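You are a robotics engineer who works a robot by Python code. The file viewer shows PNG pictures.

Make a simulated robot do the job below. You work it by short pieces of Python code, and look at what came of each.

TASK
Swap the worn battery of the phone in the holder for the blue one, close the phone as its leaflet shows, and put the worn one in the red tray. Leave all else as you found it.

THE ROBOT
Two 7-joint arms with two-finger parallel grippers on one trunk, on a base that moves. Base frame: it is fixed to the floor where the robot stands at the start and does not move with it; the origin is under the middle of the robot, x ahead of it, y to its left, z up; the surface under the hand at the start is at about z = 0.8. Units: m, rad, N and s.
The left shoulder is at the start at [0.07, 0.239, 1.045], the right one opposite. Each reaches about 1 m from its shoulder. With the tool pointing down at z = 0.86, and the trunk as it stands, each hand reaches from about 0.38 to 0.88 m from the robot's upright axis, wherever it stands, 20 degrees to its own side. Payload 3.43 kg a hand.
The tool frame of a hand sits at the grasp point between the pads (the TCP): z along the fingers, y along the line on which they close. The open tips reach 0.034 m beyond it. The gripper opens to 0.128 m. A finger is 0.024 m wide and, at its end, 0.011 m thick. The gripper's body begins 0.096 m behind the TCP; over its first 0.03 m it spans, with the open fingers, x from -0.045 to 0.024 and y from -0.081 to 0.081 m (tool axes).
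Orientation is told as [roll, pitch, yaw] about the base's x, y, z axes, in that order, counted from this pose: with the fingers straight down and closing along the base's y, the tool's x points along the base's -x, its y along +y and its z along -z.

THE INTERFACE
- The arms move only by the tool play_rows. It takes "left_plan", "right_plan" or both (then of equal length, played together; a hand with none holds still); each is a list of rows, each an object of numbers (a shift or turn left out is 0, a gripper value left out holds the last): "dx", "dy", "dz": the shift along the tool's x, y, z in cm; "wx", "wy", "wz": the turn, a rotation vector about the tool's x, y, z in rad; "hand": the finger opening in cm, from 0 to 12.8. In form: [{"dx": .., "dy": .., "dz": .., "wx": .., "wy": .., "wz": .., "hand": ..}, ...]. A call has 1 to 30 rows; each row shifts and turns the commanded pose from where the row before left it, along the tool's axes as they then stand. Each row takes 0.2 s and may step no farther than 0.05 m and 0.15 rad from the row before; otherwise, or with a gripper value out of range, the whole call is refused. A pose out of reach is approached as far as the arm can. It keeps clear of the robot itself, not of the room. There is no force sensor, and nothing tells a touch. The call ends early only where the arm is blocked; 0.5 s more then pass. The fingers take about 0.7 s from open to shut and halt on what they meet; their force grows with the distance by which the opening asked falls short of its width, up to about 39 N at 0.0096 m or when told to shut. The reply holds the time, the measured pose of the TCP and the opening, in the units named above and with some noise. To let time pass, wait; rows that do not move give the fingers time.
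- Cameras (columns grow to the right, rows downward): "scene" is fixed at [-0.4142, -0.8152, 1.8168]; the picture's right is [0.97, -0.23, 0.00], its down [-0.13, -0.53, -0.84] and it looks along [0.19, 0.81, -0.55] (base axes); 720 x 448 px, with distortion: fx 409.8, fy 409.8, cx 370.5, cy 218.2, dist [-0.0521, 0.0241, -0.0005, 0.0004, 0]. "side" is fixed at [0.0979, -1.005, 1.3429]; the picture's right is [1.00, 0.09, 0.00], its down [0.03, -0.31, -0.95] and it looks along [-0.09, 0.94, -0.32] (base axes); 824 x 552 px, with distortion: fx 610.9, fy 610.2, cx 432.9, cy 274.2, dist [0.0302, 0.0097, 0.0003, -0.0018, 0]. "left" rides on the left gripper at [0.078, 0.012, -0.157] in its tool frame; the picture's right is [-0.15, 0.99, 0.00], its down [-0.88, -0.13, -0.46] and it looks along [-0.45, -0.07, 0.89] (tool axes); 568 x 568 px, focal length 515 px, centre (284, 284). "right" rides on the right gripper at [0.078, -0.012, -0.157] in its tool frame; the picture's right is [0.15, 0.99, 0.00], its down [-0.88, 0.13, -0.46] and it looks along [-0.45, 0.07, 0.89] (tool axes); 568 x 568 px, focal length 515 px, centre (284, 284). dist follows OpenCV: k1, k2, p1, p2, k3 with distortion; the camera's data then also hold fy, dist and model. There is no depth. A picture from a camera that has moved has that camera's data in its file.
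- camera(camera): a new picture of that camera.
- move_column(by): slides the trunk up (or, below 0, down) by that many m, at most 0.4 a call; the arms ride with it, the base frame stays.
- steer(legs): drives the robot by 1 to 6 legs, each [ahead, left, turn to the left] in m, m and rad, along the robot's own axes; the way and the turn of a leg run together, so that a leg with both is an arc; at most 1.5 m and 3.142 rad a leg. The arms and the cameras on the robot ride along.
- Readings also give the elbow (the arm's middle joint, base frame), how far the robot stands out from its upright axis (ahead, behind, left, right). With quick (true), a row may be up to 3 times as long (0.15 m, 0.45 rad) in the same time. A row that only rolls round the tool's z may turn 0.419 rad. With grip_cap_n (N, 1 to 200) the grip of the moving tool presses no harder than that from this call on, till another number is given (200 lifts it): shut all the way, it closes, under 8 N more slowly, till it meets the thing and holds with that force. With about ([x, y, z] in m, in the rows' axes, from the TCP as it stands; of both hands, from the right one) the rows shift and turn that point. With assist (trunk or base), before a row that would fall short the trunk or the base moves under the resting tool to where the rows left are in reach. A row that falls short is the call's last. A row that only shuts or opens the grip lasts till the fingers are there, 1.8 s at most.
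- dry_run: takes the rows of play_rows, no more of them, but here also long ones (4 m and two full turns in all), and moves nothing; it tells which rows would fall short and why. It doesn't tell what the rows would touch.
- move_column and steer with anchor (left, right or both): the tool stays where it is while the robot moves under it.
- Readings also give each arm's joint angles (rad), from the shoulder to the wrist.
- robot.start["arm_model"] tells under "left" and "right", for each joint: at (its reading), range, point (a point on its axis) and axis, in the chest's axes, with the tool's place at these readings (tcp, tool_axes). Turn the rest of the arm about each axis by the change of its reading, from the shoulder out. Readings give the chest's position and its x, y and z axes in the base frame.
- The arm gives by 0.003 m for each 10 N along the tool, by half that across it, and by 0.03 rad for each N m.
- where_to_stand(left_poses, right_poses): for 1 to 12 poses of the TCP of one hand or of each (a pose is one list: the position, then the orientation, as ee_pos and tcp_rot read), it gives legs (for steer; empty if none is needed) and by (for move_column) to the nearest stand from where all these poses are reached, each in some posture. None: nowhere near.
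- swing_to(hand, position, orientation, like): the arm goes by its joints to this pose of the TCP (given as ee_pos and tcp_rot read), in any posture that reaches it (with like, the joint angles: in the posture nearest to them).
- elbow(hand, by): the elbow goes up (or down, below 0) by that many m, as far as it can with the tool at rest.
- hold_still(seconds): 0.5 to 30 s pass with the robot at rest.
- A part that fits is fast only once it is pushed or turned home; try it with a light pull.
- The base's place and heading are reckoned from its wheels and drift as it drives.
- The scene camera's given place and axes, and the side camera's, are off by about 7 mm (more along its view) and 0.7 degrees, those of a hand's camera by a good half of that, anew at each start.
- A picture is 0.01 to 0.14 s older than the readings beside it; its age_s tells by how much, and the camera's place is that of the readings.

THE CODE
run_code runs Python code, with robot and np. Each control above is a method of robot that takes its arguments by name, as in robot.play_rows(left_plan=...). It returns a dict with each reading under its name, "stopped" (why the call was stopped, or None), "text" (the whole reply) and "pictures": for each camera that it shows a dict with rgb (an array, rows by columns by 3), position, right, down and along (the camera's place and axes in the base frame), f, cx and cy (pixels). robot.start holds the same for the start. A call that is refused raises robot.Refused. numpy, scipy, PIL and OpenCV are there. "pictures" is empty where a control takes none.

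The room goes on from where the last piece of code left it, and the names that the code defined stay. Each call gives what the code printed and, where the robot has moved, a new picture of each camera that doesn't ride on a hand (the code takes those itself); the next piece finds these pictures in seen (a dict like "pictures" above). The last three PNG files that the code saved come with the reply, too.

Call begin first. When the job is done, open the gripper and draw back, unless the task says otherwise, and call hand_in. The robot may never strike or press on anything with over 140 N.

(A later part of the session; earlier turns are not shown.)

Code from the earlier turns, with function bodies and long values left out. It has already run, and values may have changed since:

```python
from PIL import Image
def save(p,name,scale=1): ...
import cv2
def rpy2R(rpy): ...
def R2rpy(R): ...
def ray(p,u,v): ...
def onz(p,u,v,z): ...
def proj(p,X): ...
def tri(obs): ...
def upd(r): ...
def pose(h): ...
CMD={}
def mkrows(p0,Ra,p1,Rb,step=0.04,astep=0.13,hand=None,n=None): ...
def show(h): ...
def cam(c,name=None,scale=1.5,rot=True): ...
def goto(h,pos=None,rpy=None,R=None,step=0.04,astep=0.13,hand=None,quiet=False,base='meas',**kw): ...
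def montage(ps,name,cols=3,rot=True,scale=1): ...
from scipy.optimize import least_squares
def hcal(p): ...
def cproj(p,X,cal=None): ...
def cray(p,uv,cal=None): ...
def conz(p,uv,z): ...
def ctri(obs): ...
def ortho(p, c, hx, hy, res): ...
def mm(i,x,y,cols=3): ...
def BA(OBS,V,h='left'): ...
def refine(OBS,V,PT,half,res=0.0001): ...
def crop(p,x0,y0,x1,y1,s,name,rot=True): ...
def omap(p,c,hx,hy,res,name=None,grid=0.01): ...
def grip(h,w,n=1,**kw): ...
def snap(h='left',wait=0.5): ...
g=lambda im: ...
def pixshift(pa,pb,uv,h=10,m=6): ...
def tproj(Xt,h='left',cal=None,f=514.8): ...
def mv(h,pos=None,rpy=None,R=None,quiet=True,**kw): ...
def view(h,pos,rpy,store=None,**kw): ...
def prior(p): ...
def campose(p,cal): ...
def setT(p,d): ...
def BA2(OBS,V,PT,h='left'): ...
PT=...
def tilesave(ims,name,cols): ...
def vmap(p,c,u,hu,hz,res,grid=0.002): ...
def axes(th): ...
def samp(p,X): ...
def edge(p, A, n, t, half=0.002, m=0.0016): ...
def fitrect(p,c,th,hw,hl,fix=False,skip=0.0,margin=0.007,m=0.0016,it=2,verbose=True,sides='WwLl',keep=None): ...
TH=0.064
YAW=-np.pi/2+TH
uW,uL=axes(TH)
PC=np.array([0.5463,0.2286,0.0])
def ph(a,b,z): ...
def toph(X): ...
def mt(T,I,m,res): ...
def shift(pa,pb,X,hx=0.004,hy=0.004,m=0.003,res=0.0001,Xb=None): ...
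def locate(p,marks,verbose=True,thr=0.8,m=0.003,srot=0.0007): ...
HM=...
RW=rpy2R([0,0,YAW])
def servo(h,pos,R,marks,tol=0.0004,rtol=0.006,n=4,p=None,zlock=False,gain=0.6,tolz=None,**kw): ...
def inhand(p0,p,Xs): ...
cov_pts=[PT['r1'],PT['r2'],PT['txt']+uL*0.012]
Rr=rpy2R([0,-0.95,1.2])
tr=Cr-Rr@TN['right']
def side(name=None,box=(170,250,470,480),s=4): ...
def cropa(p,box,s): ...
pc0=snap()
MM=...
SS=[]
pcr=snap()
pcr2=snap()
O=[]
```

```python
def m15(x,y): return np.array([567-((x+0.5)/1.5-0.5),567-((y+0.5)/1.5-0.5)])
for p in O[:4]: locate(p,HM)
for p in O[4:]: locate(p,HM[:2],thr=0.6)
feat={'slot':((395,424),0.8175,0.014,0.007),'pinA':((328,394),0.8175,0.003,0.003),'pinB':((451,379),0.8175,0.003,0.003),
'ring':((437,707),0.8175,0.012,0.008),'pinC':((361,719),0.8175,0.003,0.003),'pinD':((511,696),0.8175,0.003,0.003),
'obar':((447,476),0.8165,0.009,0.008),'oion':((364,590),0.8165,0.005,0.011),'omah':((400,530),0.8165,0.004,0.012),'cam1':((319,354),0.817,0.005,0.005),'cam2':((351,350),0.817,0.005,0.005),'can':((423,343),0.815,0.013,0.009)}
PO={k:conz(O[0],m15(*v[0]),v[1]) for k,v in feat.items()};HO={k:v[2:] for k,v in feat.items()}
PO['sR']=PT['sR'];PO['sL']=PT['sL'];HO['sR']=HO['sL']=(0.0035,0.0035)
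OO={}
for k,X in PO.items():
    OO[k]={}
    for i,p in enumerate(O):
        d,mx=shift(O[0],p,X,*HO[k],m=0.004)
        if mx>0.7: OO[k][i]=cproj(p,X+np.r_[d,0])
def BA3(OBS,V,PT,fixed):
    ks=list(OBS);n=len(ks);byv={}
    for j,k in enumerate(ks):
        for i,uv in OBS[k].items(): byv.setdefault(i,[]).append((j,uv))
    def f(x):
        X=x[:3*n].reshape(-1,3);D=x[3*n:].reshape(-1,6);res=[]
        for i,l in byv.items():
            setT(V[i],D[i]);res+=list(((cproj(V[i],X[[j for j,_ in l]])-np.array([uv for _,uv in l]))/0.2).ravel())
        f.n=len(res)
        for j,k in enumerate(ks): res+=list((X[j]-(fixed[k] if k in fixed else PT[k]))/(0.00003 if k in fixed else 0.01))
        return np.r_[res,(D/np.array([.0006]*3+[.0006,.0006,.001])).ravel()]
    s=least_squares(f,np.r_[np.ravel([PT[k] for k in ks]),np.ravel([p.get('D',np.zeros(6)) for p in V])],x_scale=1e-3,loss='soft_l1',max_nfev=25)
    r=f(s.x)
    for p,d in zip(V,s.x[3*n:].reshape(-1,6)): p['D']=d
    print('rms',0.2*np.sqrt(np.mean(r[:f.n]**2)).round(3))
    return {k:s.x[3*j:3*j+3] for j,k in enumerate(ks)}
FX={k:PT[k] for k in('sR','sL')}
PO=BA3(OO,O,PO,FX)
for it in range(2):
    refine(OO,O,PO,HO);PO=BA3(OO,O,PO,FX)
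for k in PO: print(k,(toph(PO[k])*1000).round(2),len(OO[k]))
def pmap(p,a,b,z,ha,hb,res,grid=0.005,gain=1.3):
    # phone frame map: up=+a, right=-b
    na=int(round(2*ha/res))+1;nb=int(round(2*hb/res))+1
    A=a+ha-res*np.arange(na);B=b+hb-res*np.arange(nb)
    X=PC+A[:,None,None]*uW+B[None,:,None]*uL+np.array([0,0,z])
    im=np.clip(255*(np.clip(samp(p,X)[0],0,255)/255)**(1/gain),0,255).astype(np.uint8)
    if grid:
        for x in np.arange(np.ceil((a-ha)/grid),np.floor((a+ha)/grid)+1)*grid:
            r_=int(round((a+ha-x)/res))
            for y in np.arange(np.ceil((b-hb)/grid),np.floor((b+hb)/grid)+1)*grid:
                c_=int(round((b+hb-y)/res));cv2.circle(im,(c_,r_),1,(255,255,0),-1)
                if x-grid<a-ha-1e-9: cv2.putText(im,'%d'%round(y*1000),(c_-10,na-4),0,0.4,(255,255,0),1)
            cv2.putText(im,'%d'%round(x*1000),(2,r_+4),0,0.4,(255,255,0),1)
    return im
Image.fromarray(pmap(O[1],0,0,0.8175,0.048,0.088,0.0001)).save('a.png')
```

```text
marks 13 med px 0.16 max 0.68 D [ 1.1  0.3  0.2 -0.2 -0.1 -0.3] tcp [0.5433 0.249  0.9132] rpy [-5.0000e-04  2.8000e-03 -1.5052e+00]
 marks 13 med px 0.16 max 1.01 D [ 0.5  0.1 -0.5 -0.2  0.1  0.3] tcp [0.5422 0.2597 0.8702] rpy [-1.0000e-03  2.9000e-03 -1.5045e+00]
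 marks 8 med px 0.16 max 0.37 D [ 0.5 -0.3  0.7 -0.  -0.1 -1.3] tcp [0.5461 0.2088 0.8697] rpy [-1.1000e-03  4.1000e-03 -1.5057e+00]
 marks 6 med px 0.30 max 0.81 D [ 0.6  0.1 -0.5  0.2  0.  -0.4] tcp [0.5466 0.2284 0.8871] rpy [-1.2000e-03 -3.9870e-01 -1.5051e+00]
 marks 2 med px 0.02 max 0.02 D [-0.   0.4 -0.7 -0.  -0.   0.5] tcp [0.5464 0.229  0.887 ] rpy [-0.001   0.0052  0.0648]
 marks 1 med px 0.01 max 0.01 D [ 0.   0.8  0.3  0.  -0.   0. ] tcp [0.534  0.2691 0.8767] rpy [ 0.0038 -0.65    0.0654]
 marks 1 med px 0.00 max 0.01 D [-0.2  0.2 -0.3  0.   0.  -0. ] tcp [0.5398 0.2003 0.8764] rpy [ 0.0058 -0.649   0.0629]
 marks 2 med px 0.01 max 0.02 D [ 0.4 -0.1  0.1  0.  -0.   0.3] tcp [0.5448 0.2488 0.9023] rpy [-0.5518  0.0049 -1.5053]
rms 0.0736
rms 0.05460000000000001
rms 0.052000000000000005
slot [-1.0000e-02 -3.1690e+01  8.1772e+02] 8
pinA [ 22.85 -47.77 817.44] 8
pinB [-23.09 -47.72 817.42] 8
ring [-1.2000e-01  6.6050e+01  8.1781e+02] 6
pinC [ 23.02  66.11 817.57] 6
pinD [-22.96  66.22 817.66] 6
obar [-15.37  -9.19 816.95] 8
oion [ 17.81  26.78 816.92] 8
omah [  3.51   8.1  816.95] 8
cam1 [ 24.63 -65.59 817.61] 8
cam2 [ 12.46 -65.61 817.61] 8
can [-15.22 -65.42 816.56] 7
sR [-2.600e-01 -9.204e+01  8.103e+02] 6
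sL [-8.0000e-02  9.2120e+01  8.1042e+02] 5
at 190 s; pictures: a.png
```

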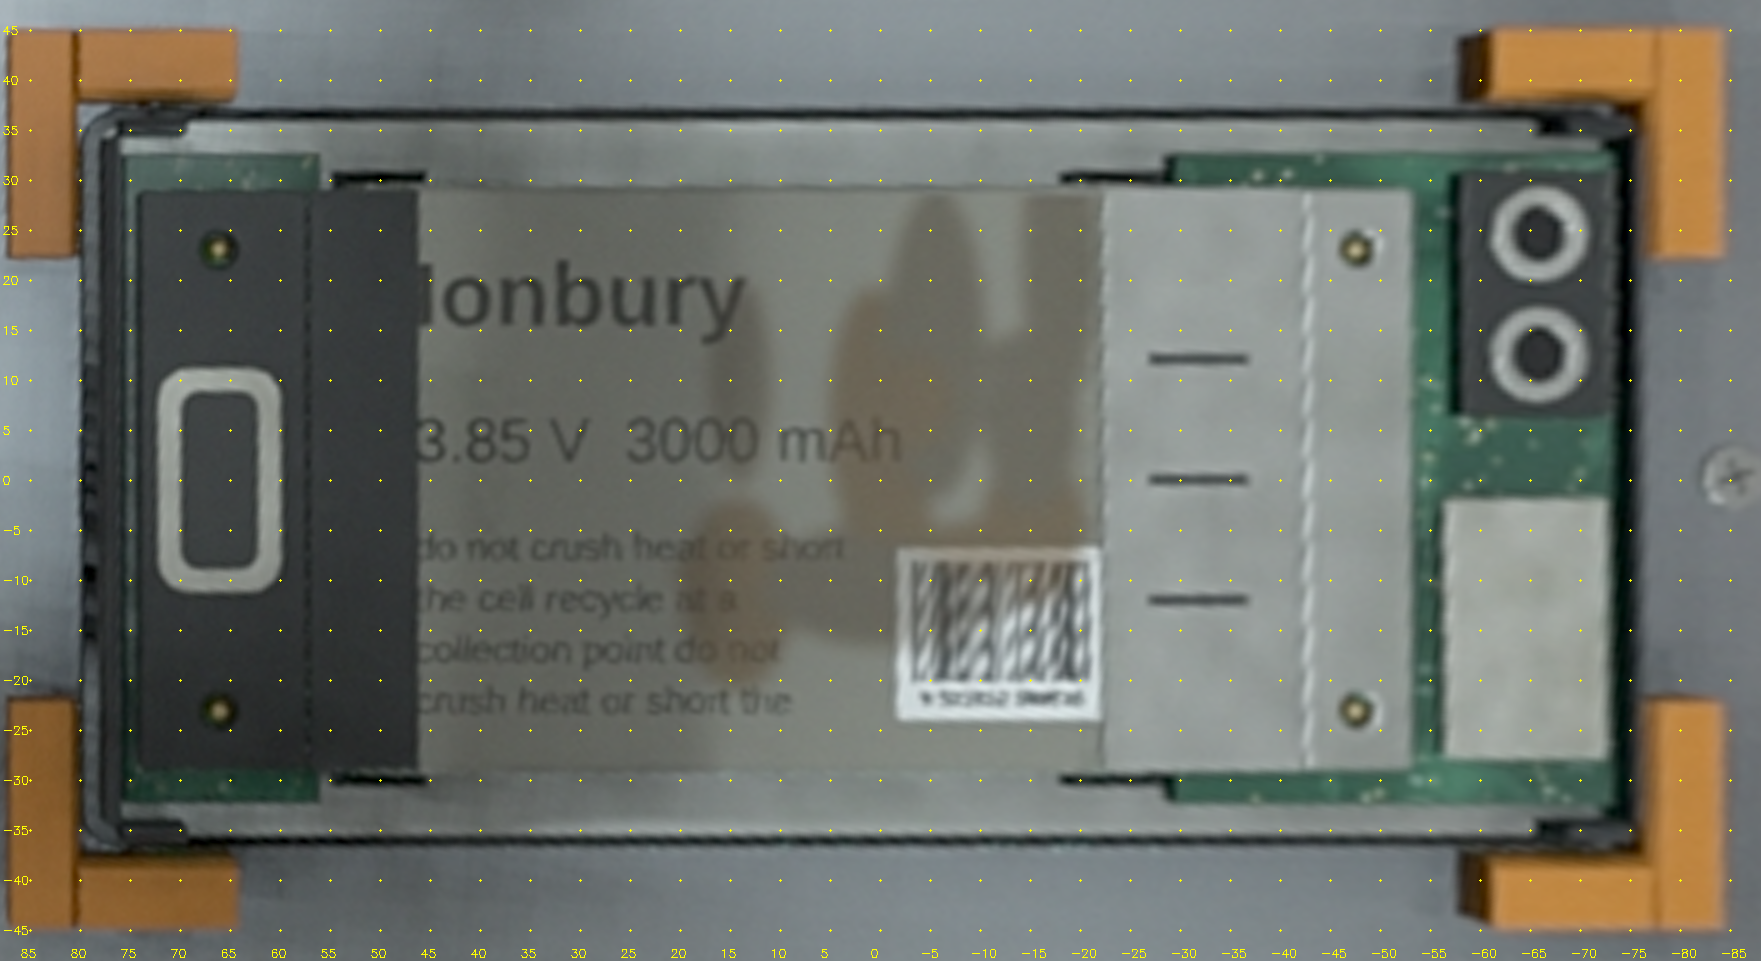

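```python
def smap(p,a,b,hb,z0,z1,res,gain=1.8):
    nb=int(round(2*hb/res))+1;nz=int(round((z1-z0)/res))+1
    B=b+hb-res*np.arange(nb);Z=z1-res*np.arange(nz)
    X=PC+a*uW+B[None,:,None]*uL+Z[:,None,None]*np.array([0,0,1.])
    im=np.clip(255*(np.clip(samp(p,X)[0],0,255)/255)**(1/gain),0,255).astype(np.uint8)
    for z in np.arange(np.ceil(z0*1000),np.floor(z1*1000)+1,2)/1000:
        r_=int(round((z1-z)/res));cv2.putText(im,'%d'%round(z*1000),(2,r_+4),0,0.4,(255,255,0),1)
        for y in np.arange(np.ceil((b-hb)/.005),np.floor((b+hb)/.005)+1)*.005:
            c_=int(round((b+hb-y)/res));cv2.circle(im,(c_,r_),1,(255,255,0),-1);cv2.putText(im,'%d'%round(y*1000),(c_-10,12),0,0.4,(255,255,0),1)
    return im
tilesave([smap(O[5],-0.029,0.055,0.035,0.804,0.822,0.00005),smap(O[6],-0.029,-0.045,0.035,0.804,0.822,0.00005),smap(O[7],0.029,0.055,0.035,0.804,0.822,0.00005),smap(O[7],0.029,-0.045,0.035,0.804,0.822,0.00005)],'a.png',1)
tilesave([cropa(O[5],(170,420,330,540),6),cropa(O[6],(260,400,420,520),6)],'b.png',2)
```

```text
at 190 s; pictures: a.png, b.png
```

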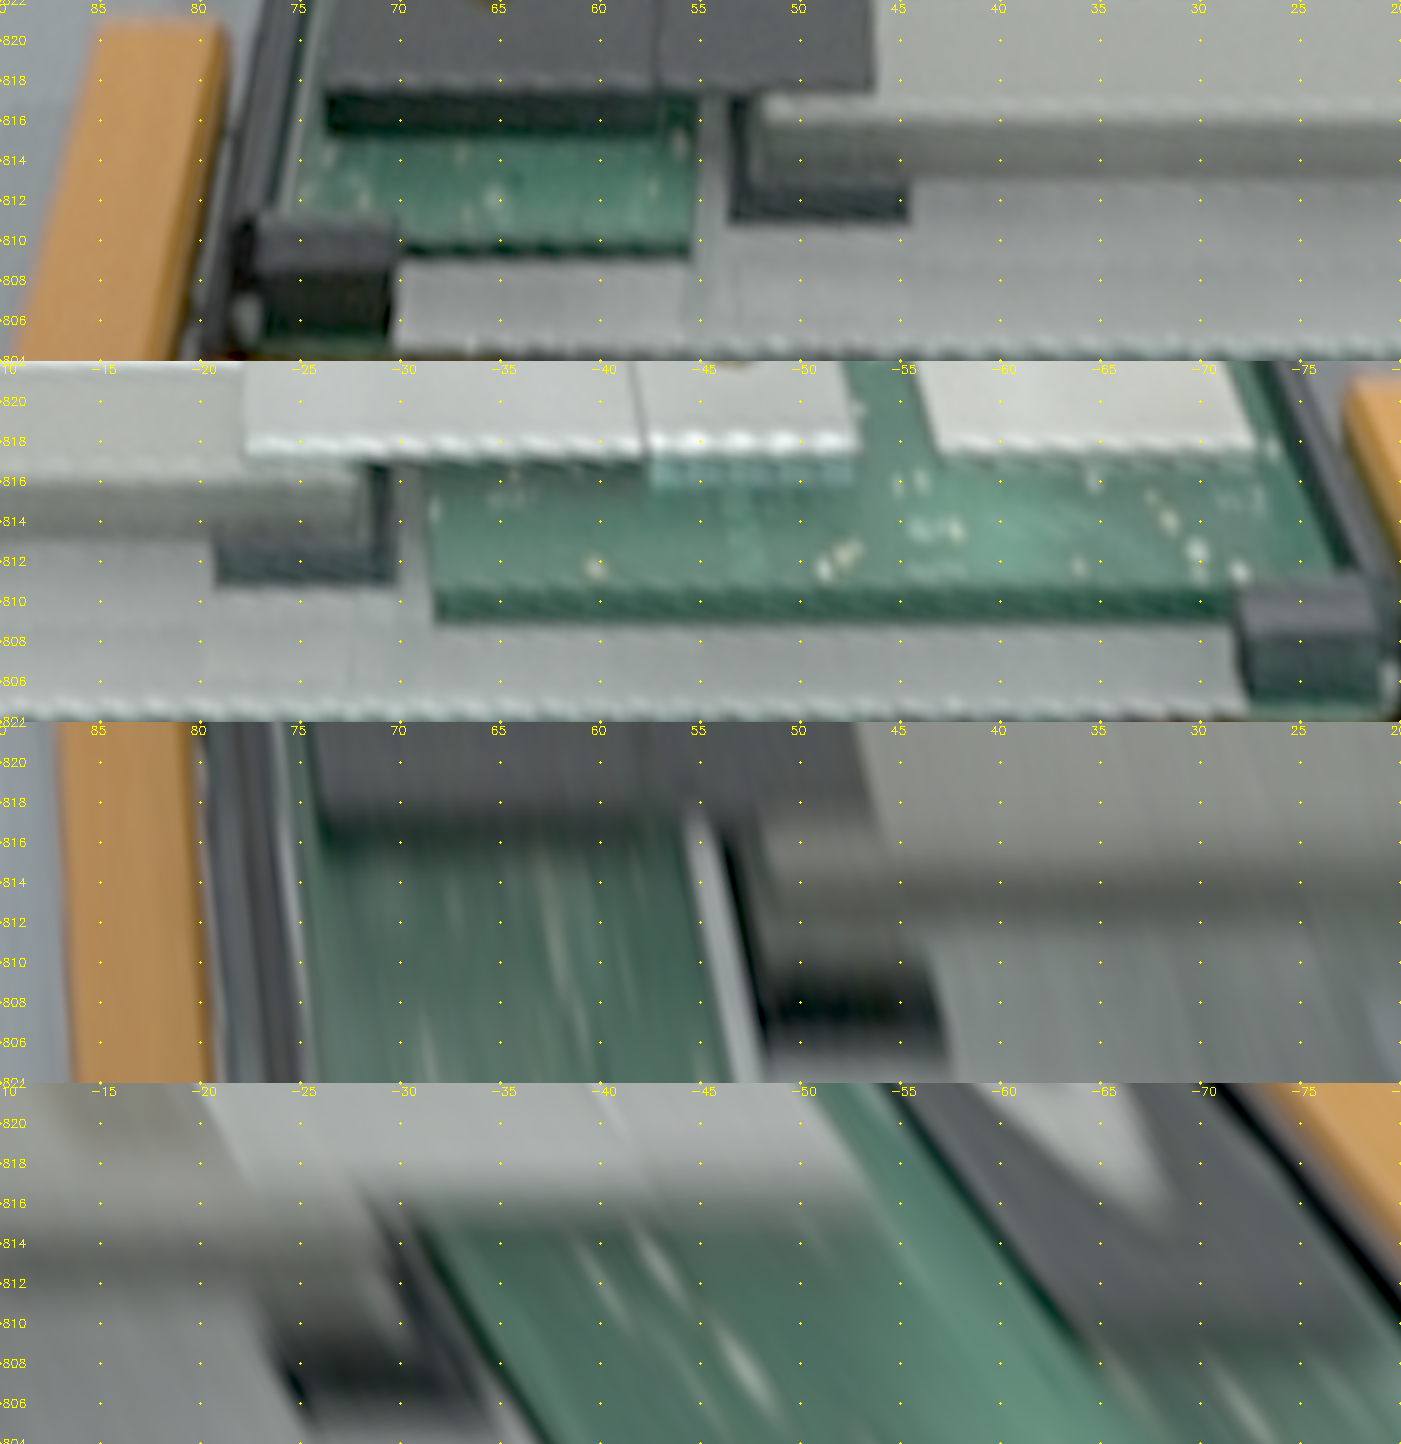

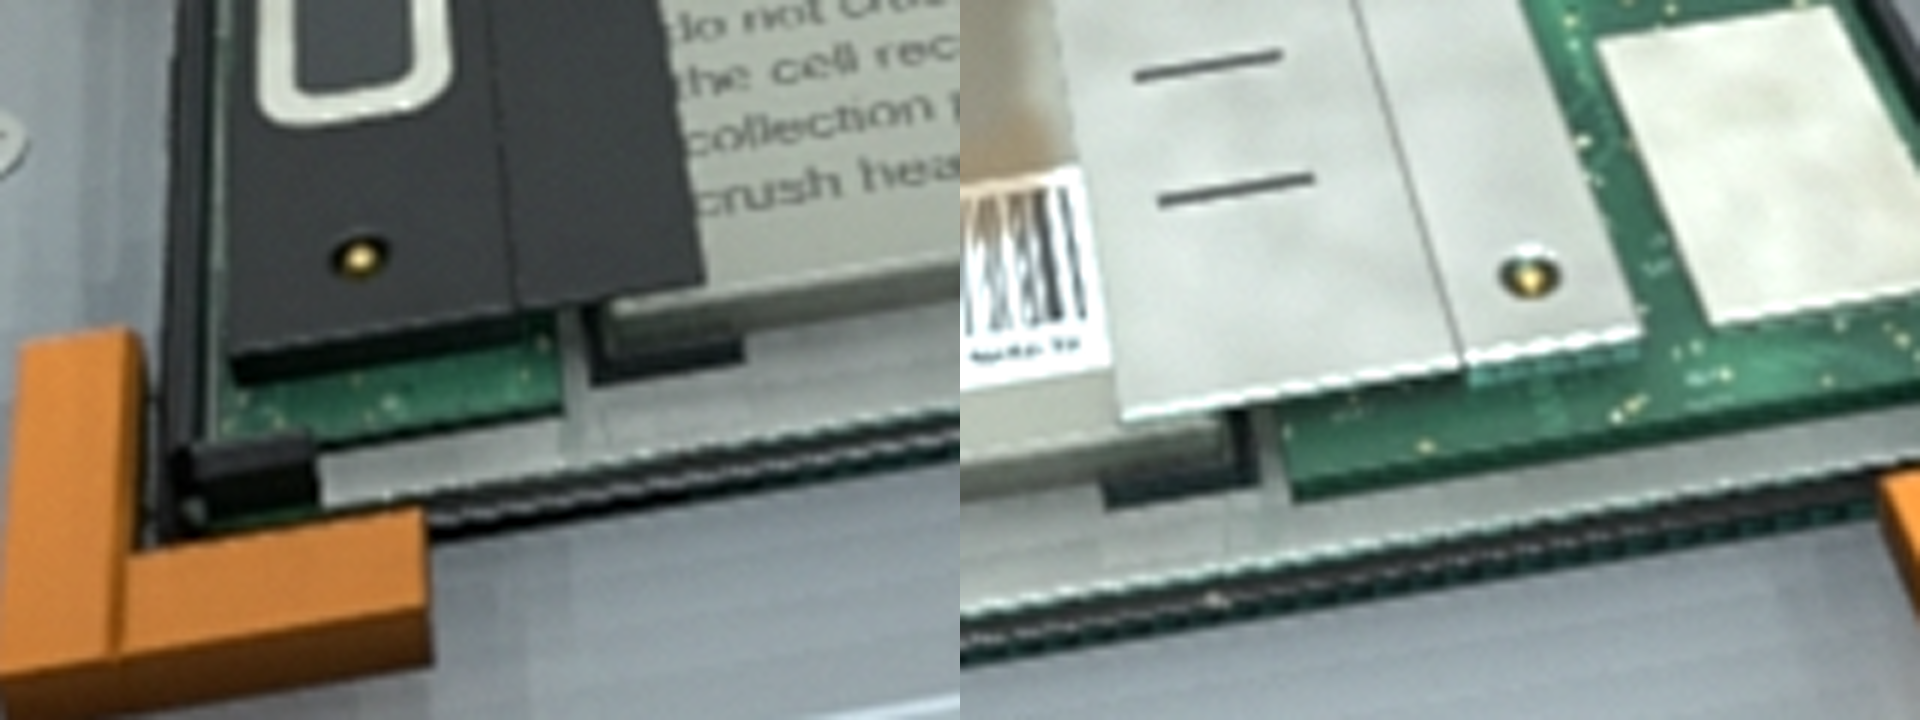

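```python
def mk(k,ref): return (k,ref,PO[k])+tuple(HO[k])
HM2=[('sR',O[1],PT['sR'],0.0035,0.0035),('sL',O[1],PT['sL'],0.0035,0.0035)]
for a in(1,-1):
    for b in (1,-1):
        ref=O[1]
        HM2+=[('c%d%d'%(a,b),ref,ph(a*0.0455,b*0.0865,0.8143),0.003,0.003),('e%d%d'%(a,b),ref,ph(a*0.0455,b*0.063,0.8143),0.003,0.003),('f%d%d'%(a,b),ref,ph(a*0.0225,b*0.0865,0.8143),0.003,0.002)]
BODY=[mk(k,O[1]) for k in('cam1','cam2','can')]
BATM=[mk(k,O[1]) for k in('obar','oion','omah')]
SHM=[mk(k,O[1]) for k in('slot','pinA','pinB')];SPM=[mk(k,O[1]) for k in('ring','pinC','pinD')]
RS=rpy2R([0,-0.22,YAW]);tS=ph(0,0.0673,0.8146)-RS@np.array([0.012,0,0.034]);print(tS)
mv('right',tr+[0,0,0.01],R=Rr,step=0.025)
mv('left',tS+[0,0,0.03],R=RS,hand=6.3)
mv('left',tS+[0,0,0.007],step=0.008)
p=servo('left',tS+[0,0,0.008],RS,HM2+BODY+BATM+SHM+SPM,n=3,tolz=0.001);locate(p,HM2+BODY+BATM+SHM+SPM)
montage([p],'a.png',1,scale=2)
```

```text
[0.54227017 0.29148004 0.85039927]
  err mm [ 0.82 -1.39 -0.73] mrad [ 0.3 -3.1  0.7] D [-0.7  0.1  0.1 -0.4  0.3 -0.1]
  err mm [-0.17  0.   -0.1 ] mrad [ 1.4 -3.6  0.8] D [-0.3 -0.2 -0.2  0.   0.3  0.4]
 marks 23 med px 0.10 max 1.47 D [-0.3 -0.2 -0.2  0.   0.5  0.3] tcp [0.5425 0.2915 0.8585] rpy [-0.004  -0.2212 -1.5068]
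at 195 s; pictures: scene, side, a.png
```

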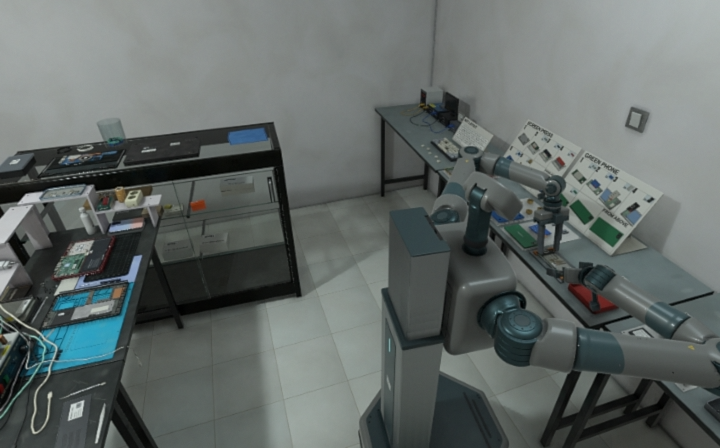

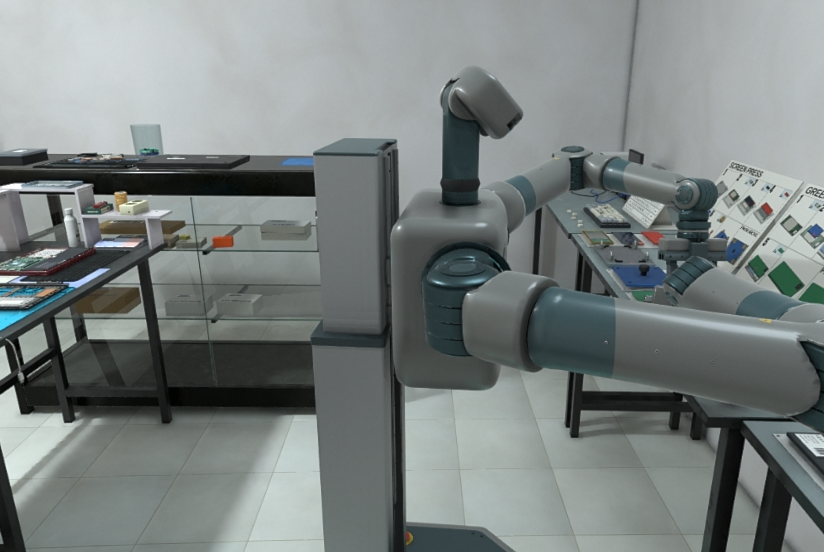

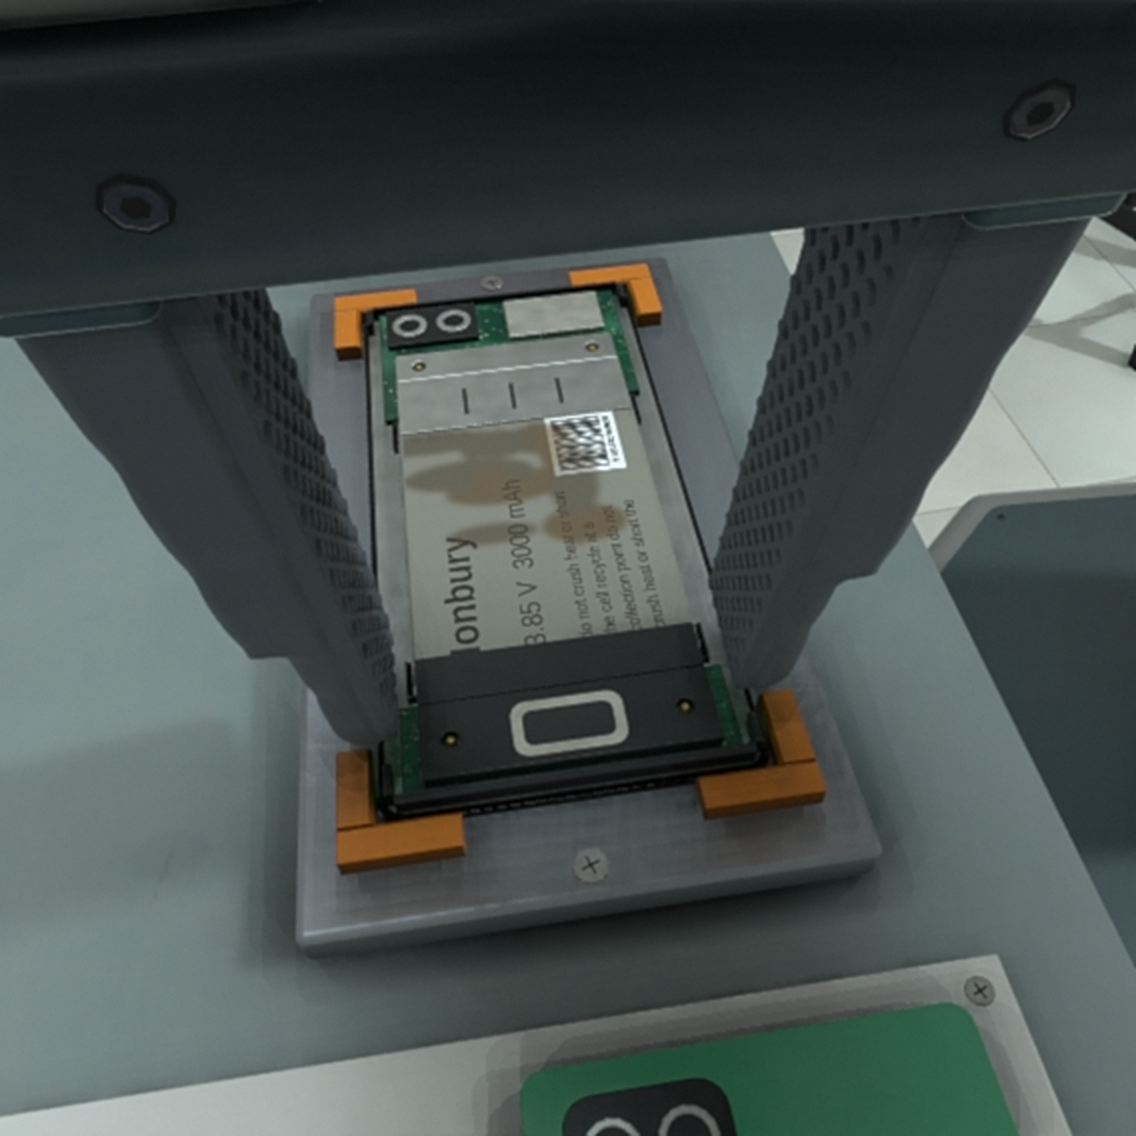

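```python
MK=HM2+BODY+BATM+SHM+SPM
def corner(p,sx=1,sy=0):
    t,R=p['T'];return (toph(t+R@np.array([0.012*sx,sy*p['w']/2,0.034]))*1000).round(2)
def stepdown(zs,marks,ref=None,pts=None,sx=1):
    for dz in zs:
        mv('left',CMD['left'][0]+[0,0,-dz],step=0.001)
        p=snap();locate(p,marks,verbose=False)
        print('cmd-true mm',((CMD['left'][0]-p['T'][0])*1000).round(2),'corner',corner(p,sx),'rpy',(R2rpy(p['T'][1])-[0,0,YAW]).round(4),p['w'],'' if ref is None else inhand(ref,p,pts))
    return p
p=stepdown([0.004],MK)
p=servo('left',tS+[0,0,0.004],RS,MK,n=3,tolz=0.001,p=p)
p=stepdown([0.002,0.001,0.001,0.0008],MK)
montage([p],'a.png',1,scale=2);Image.fromarray(cropa(side(),(170,280,400,420),6)).save('b.png')
```

```text
cmd-true mm [ 1.19 -1.2  -2.16] corner [-7.9000e-01  6.7660e+01  8.1932e+02] rpy [-3.600e-03 -2.216e-01 -1.000e-04] 0.0626 
  err mm [ 0.7  -0.37 -0.72] mrad [ 1.8 -3.4  0.9] D [-0.5  0.6  0.5 -0.1  0.4 -0.6]
  err mm [ 0.7  -0.34 -0.69] mrad [ 1.7 -3.4  0.7] D [-0.5  0.6  0.5 -0.1  0.3 -0.4]
  err mm [ 0.01 -0.06  0.56] mrad [ 1.7 -3.2  0.8] D [ 0.1  0.1 -0.1 -0.5  0.3 -0.1]
cmd-true mm [ 0.15 -1.04 -1.67] corner [  1.04  66.94 815.98] rpy [-0.0037 -0.2218  0.0004] 0.0626 
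cmd-true mm [ 0.37 -1.06 -1.77] corner [  0.85  67.   815.08] rpy [-2.70e-03 -2.21e-01 -2.00e-04] 0.0627 
cmd-true mm [ 0.04 -0.95 -2.59] corner [  1.27  66.87 814.9 ] rpy [ 2.00e-04 -2.21e-01 -7.00e-04] 0.0627 
cmd-true mm [ 0.07 -1.   -3.46] corner [  1.25  66.92 814.97] rpy [ 2.000e-04 -2.209e-01 -3.000e-04] 0.0627
at 203 s; pictures: scene, side, a.png, b.png
```

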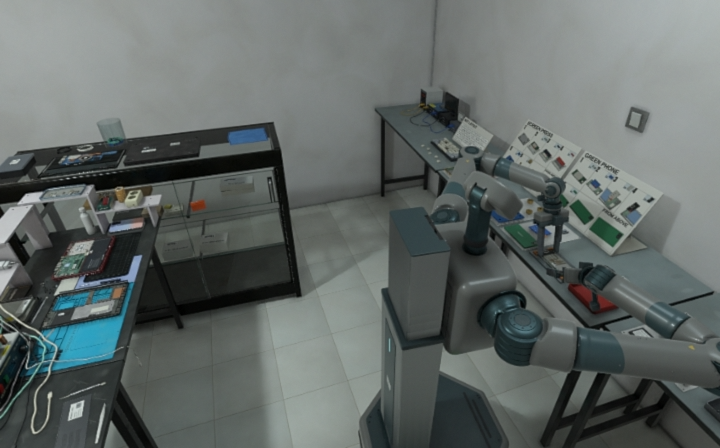

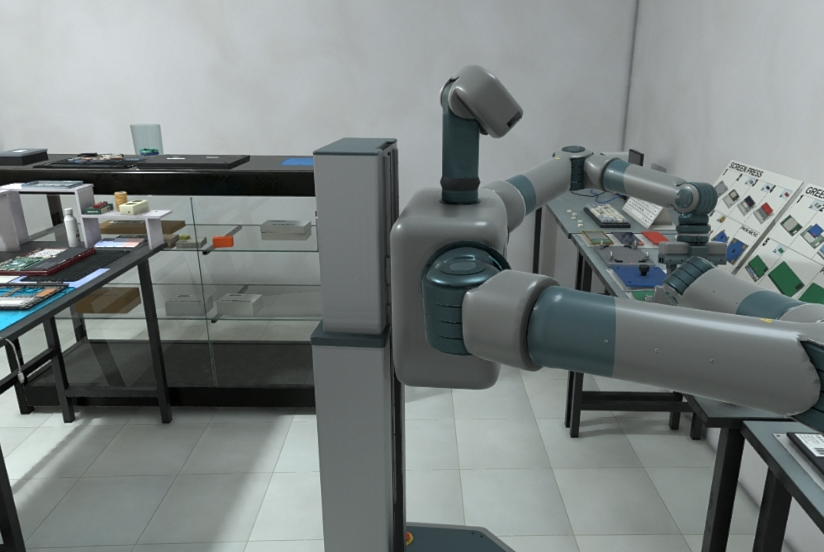

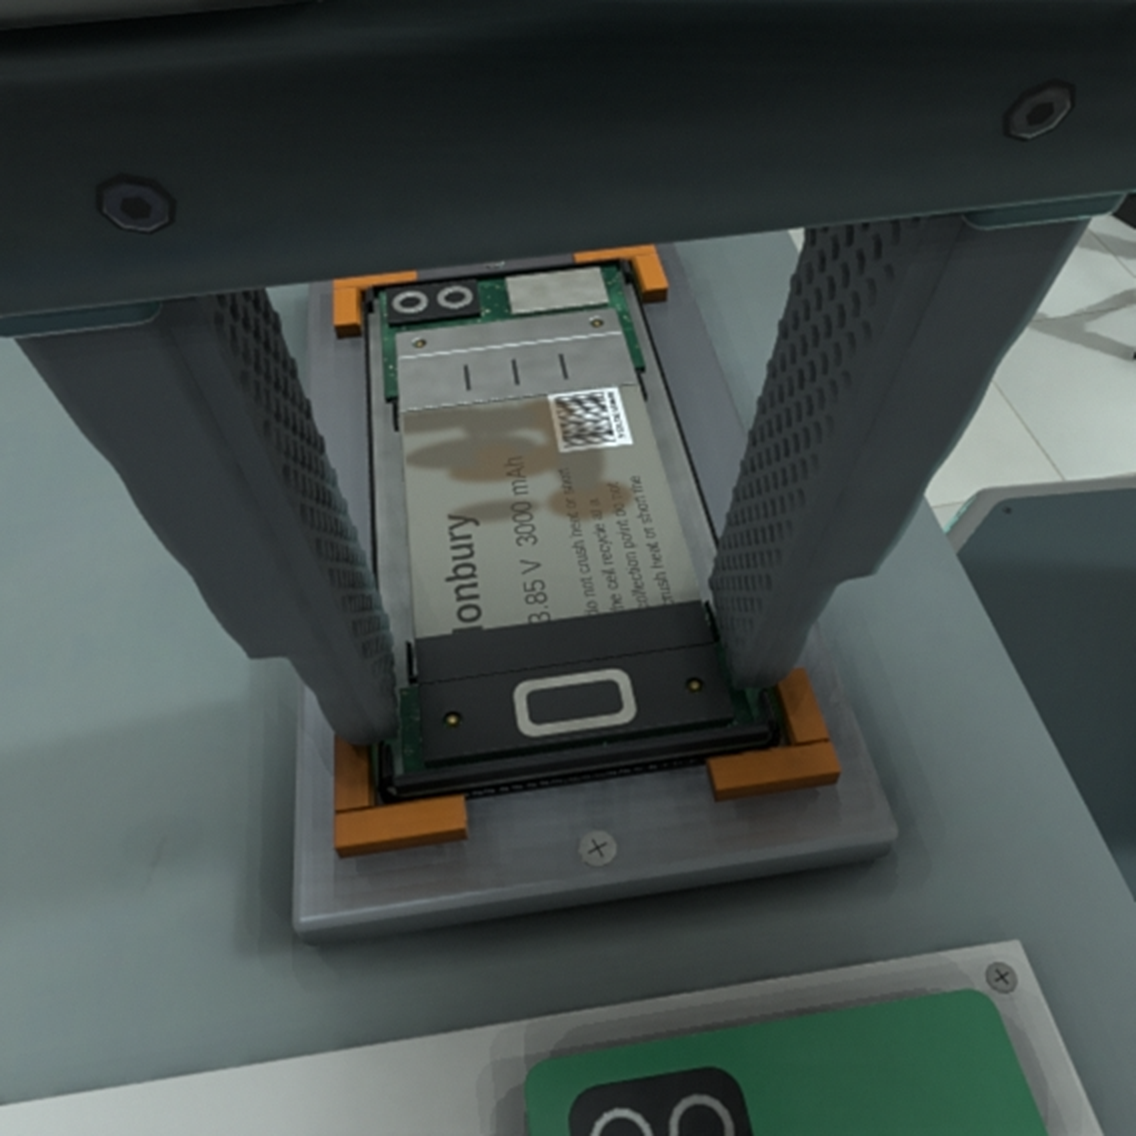

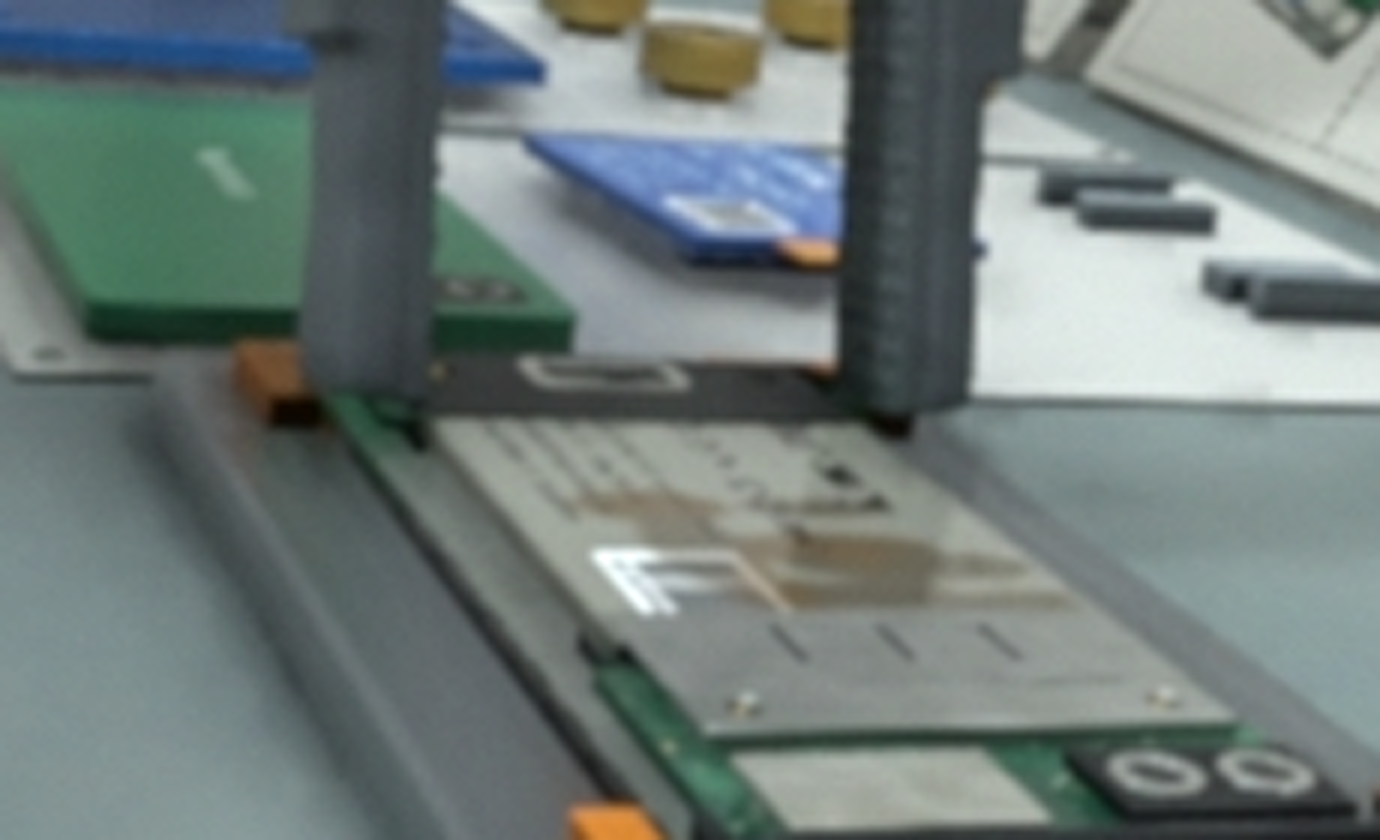

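```python
mv('left',CMD['left'][0]+[0,0,0.0013]-uW*0.0009,step=0.001)
p=snap();locate(p,MK,verbose=False);print(corner(p))
grip('left',0,grip_cap_n=25)
ps0=snap();locate(ps0,MK);print(corner(ps0),ps0['w'],((CMD['left'][0]-ps0['T'][0])*1000).round(2))
CMD_spk=(CMD['left'][0].copy(),CMD['left'][1].copy())
sp_pts=[PO['pinC'],PO['pinD'],PO['ring']+uW*0.010,PO['ring']-uW*0.010]
MK2=HM2+BODY+BATM+SHM
SS=[side()]
for dz in (0.002,0.0015,0.0015):
    p=stepdown([-dz],MK2,ps0,sp_pts);SS.append(side())
montage([ps0,p],'a.png',2,scale=1.5);tilesave([cropa(s,(190,300,360,380),5) for s in SS],'b.png',2)
```

```text
[-1.2000e-01  6.7280e+01  8.1498e+02]
 marks 17 med px 0.07 max 1.54 D [-0.2  0.7 -1.2 -0.3  0.4  0.1] tcp [0.5423 0.2913 0.8506] rpy [-0.0031 -0.2221 -1.5067]
[-1.1000e-01  6.7060e+01  8.1481e+02] 0.0577 [ 0.42 -1.15 -2.  ]
cmd-true mm [ 0.67 -1.46 -2.15] corner [-3.5000e-01  6.7330e+01  8.1695e+02] rpy [-0.0035 -0.2234 -0.0006] 0.0577 [[0.0, -2.5], [0.38, -3.0], [0.0, 0.0], [0.0, 0.0]]
cmd-true mm [ 0.08 -0.96 -2.03] corner [2.2000e-01 6.6850e+01 8.1834e+02] rpy [-0.0029 -0.222  -0.0007] 0.0577 [[-6.0, -1.88], [1.0, -4.75], [0.0, 0.0], [0.0, 0.0]]
cmd-true mm [ 0.4  -0.94 -1.29] corner [-1.200e-01  6.683e+01  8.191e+02] rpy [-3.600e-03 -2.224e-01 -2.000e-04] 0.0577 [[-6.0, -1.88], [5.12, -3.62], [0.0, 0.0], [0.0, 0.0]]
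at 209 s; pictures: scene, side, a.png, b.png
```

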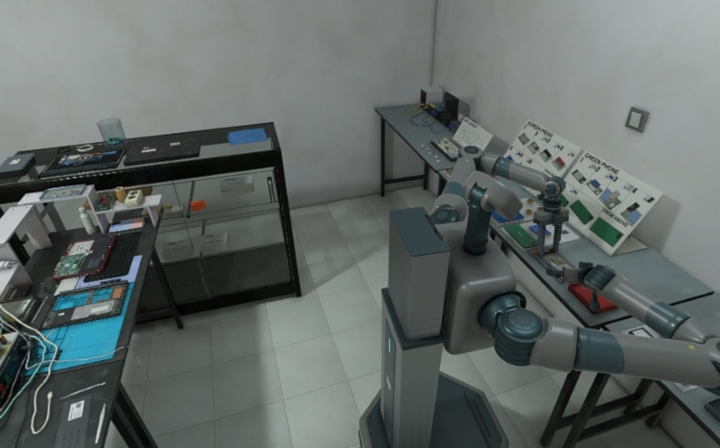

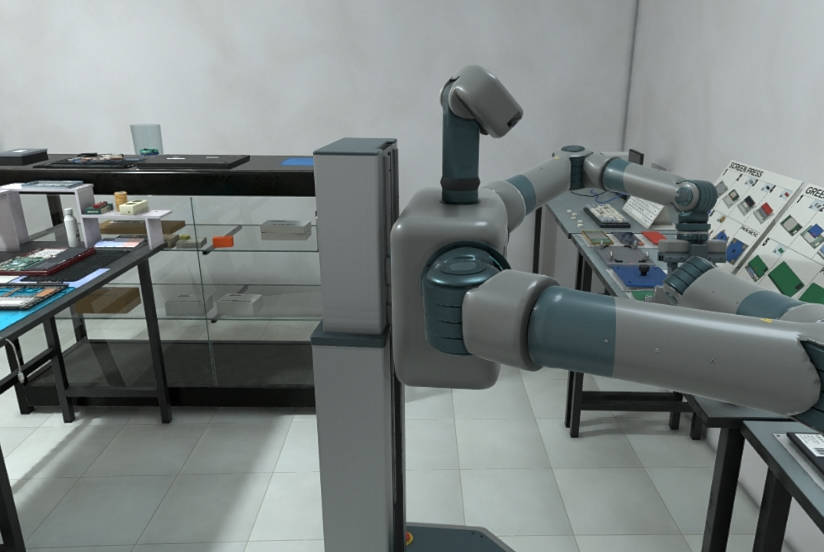

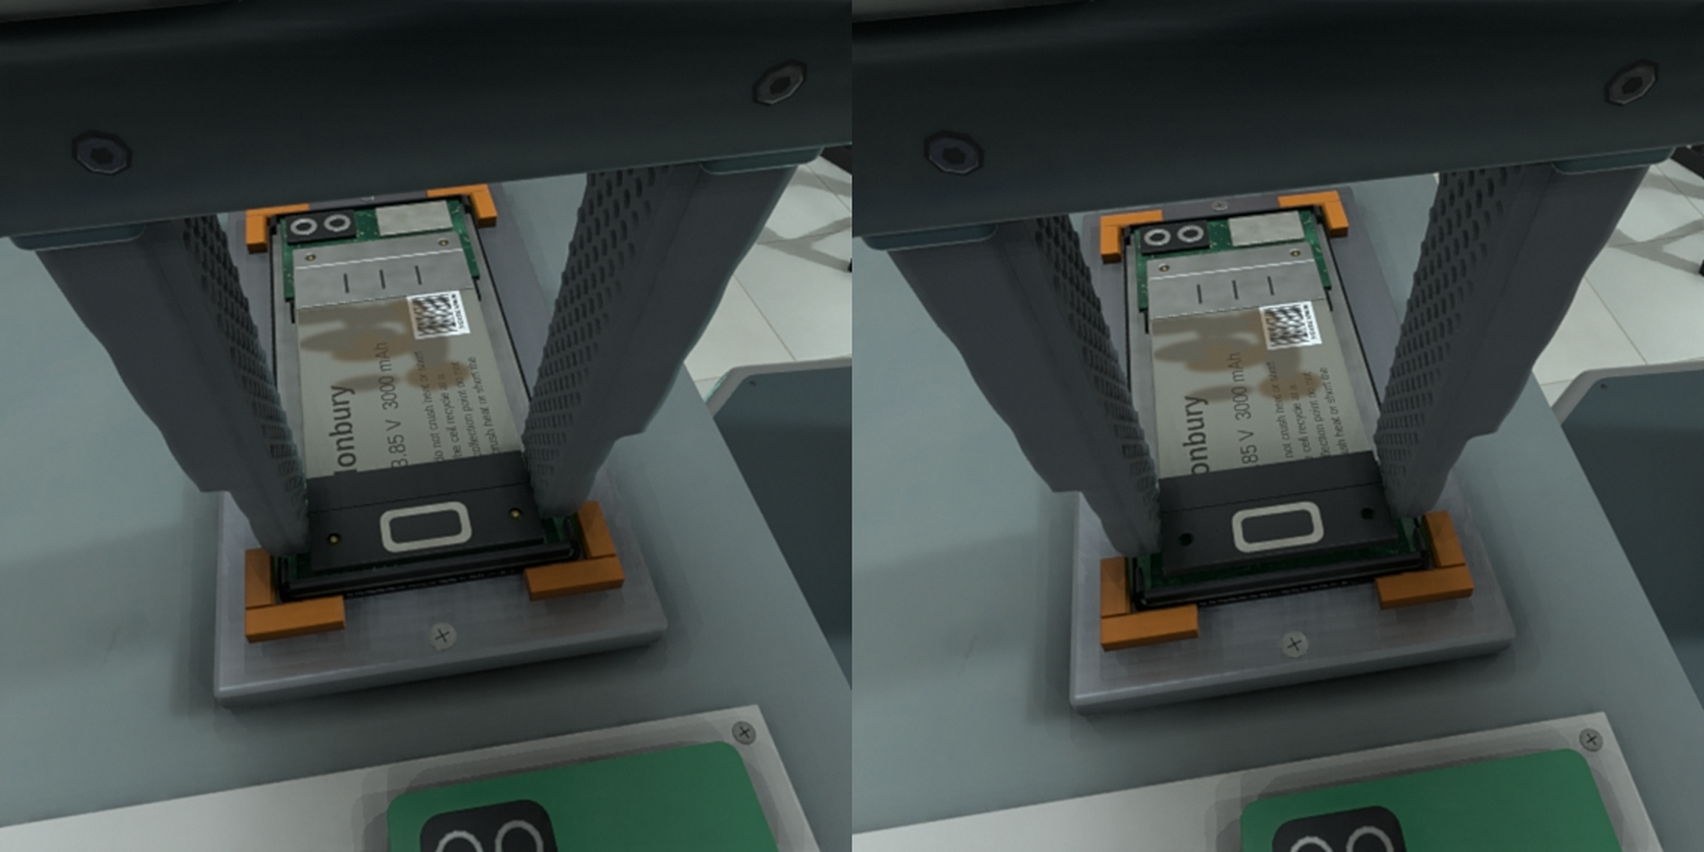

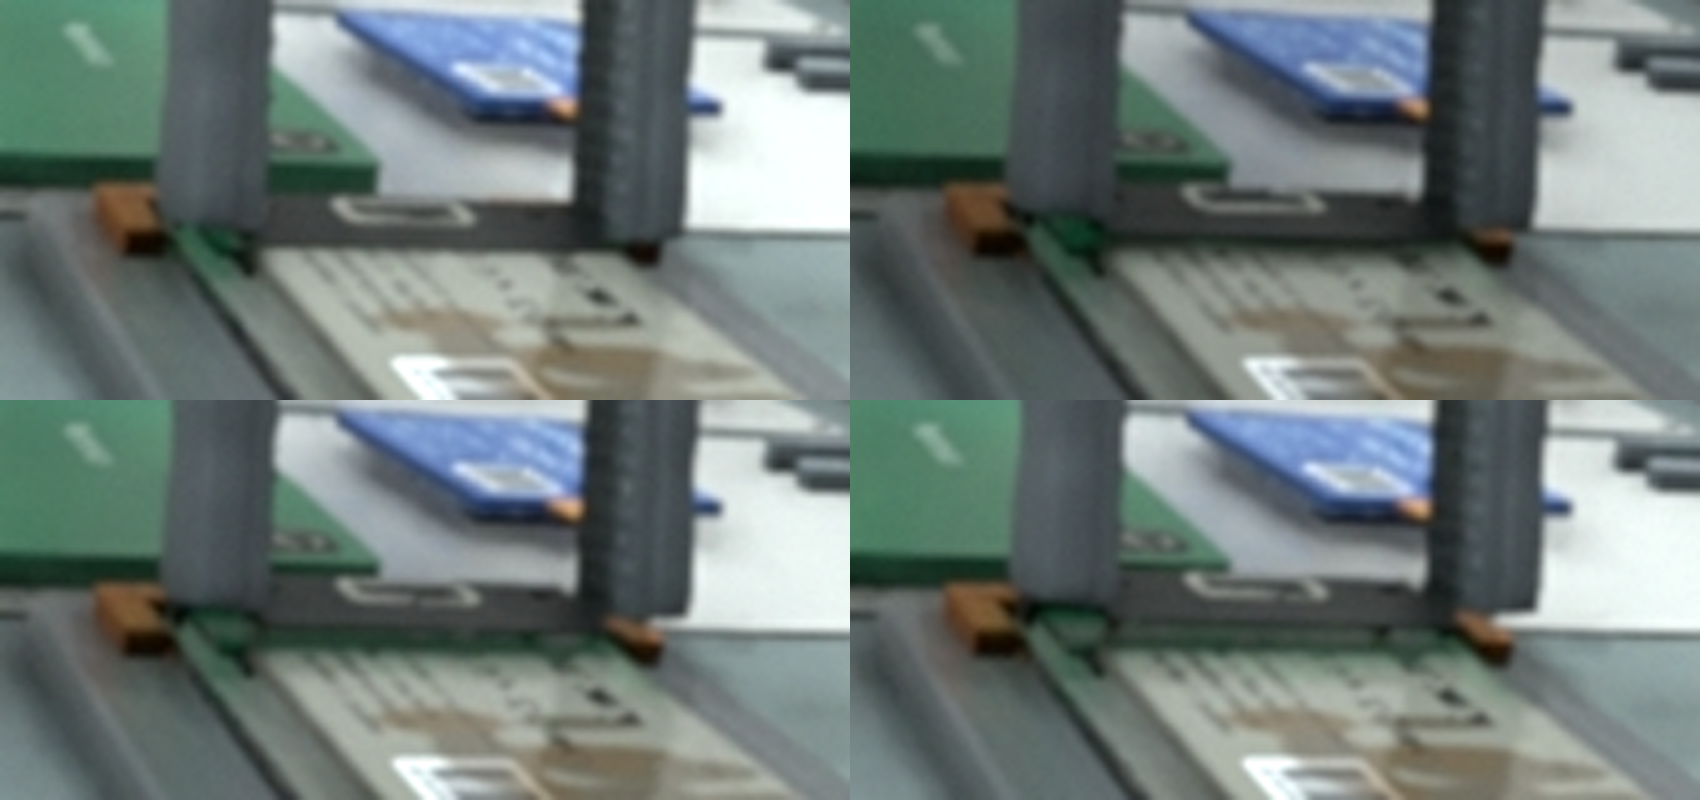

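```python
sp_pts=[PO['ring']+uW*0.010,PO['ring']-uW*0.010]
mv('left',CMD_spk[0]+[0,0,0.014],step=0.003)
p=snap();locate(p,MK2);ps14=p;print(inhand(ps0,p,sp_pts),p['w'])
dS=np.array([0.709,0.4207,0.8091])-ph(0,0.0648,0.8147);print(dS)
mv('left',CMD_spk[0]+[dS[0],dS[1],0.012],step=0.012)
p=snap();locate(p,MM);print(inhand(ps0,p,sp_pts),p['w'],((p['T'][0]-ps0['T'][0]-dS)*1000).round(2))
montage([p],'a.png',1,scale=2)
```

```text
marks 18 med px 0.07 max 0.39 D [ 0.3 -0.1  0.3 -0.5  0.  -0.1] tcp [0.5422 0.2922 0.8647] rpy [-0.0033 -0.2222 -1.5074]
[[0.0, 0.0], [0.0, 0.0]] 0.0577
[ 0.16684437  0.12743267 -0.0056    ]
 marks 2 med px 0.07 max 0.11 D [ 0.5  0.2  0.5 -0.   0.   0.2] tcp [0.7085 0.4188 0.8623] rpy [ 0.0023 -0.2188 -1.502 ]
[[0.0, 0.0], [0.0, 0.0]] 0.0577 [-0.63  0.05 17.26]
at 216 s; pictures: scene, side, a.png
```

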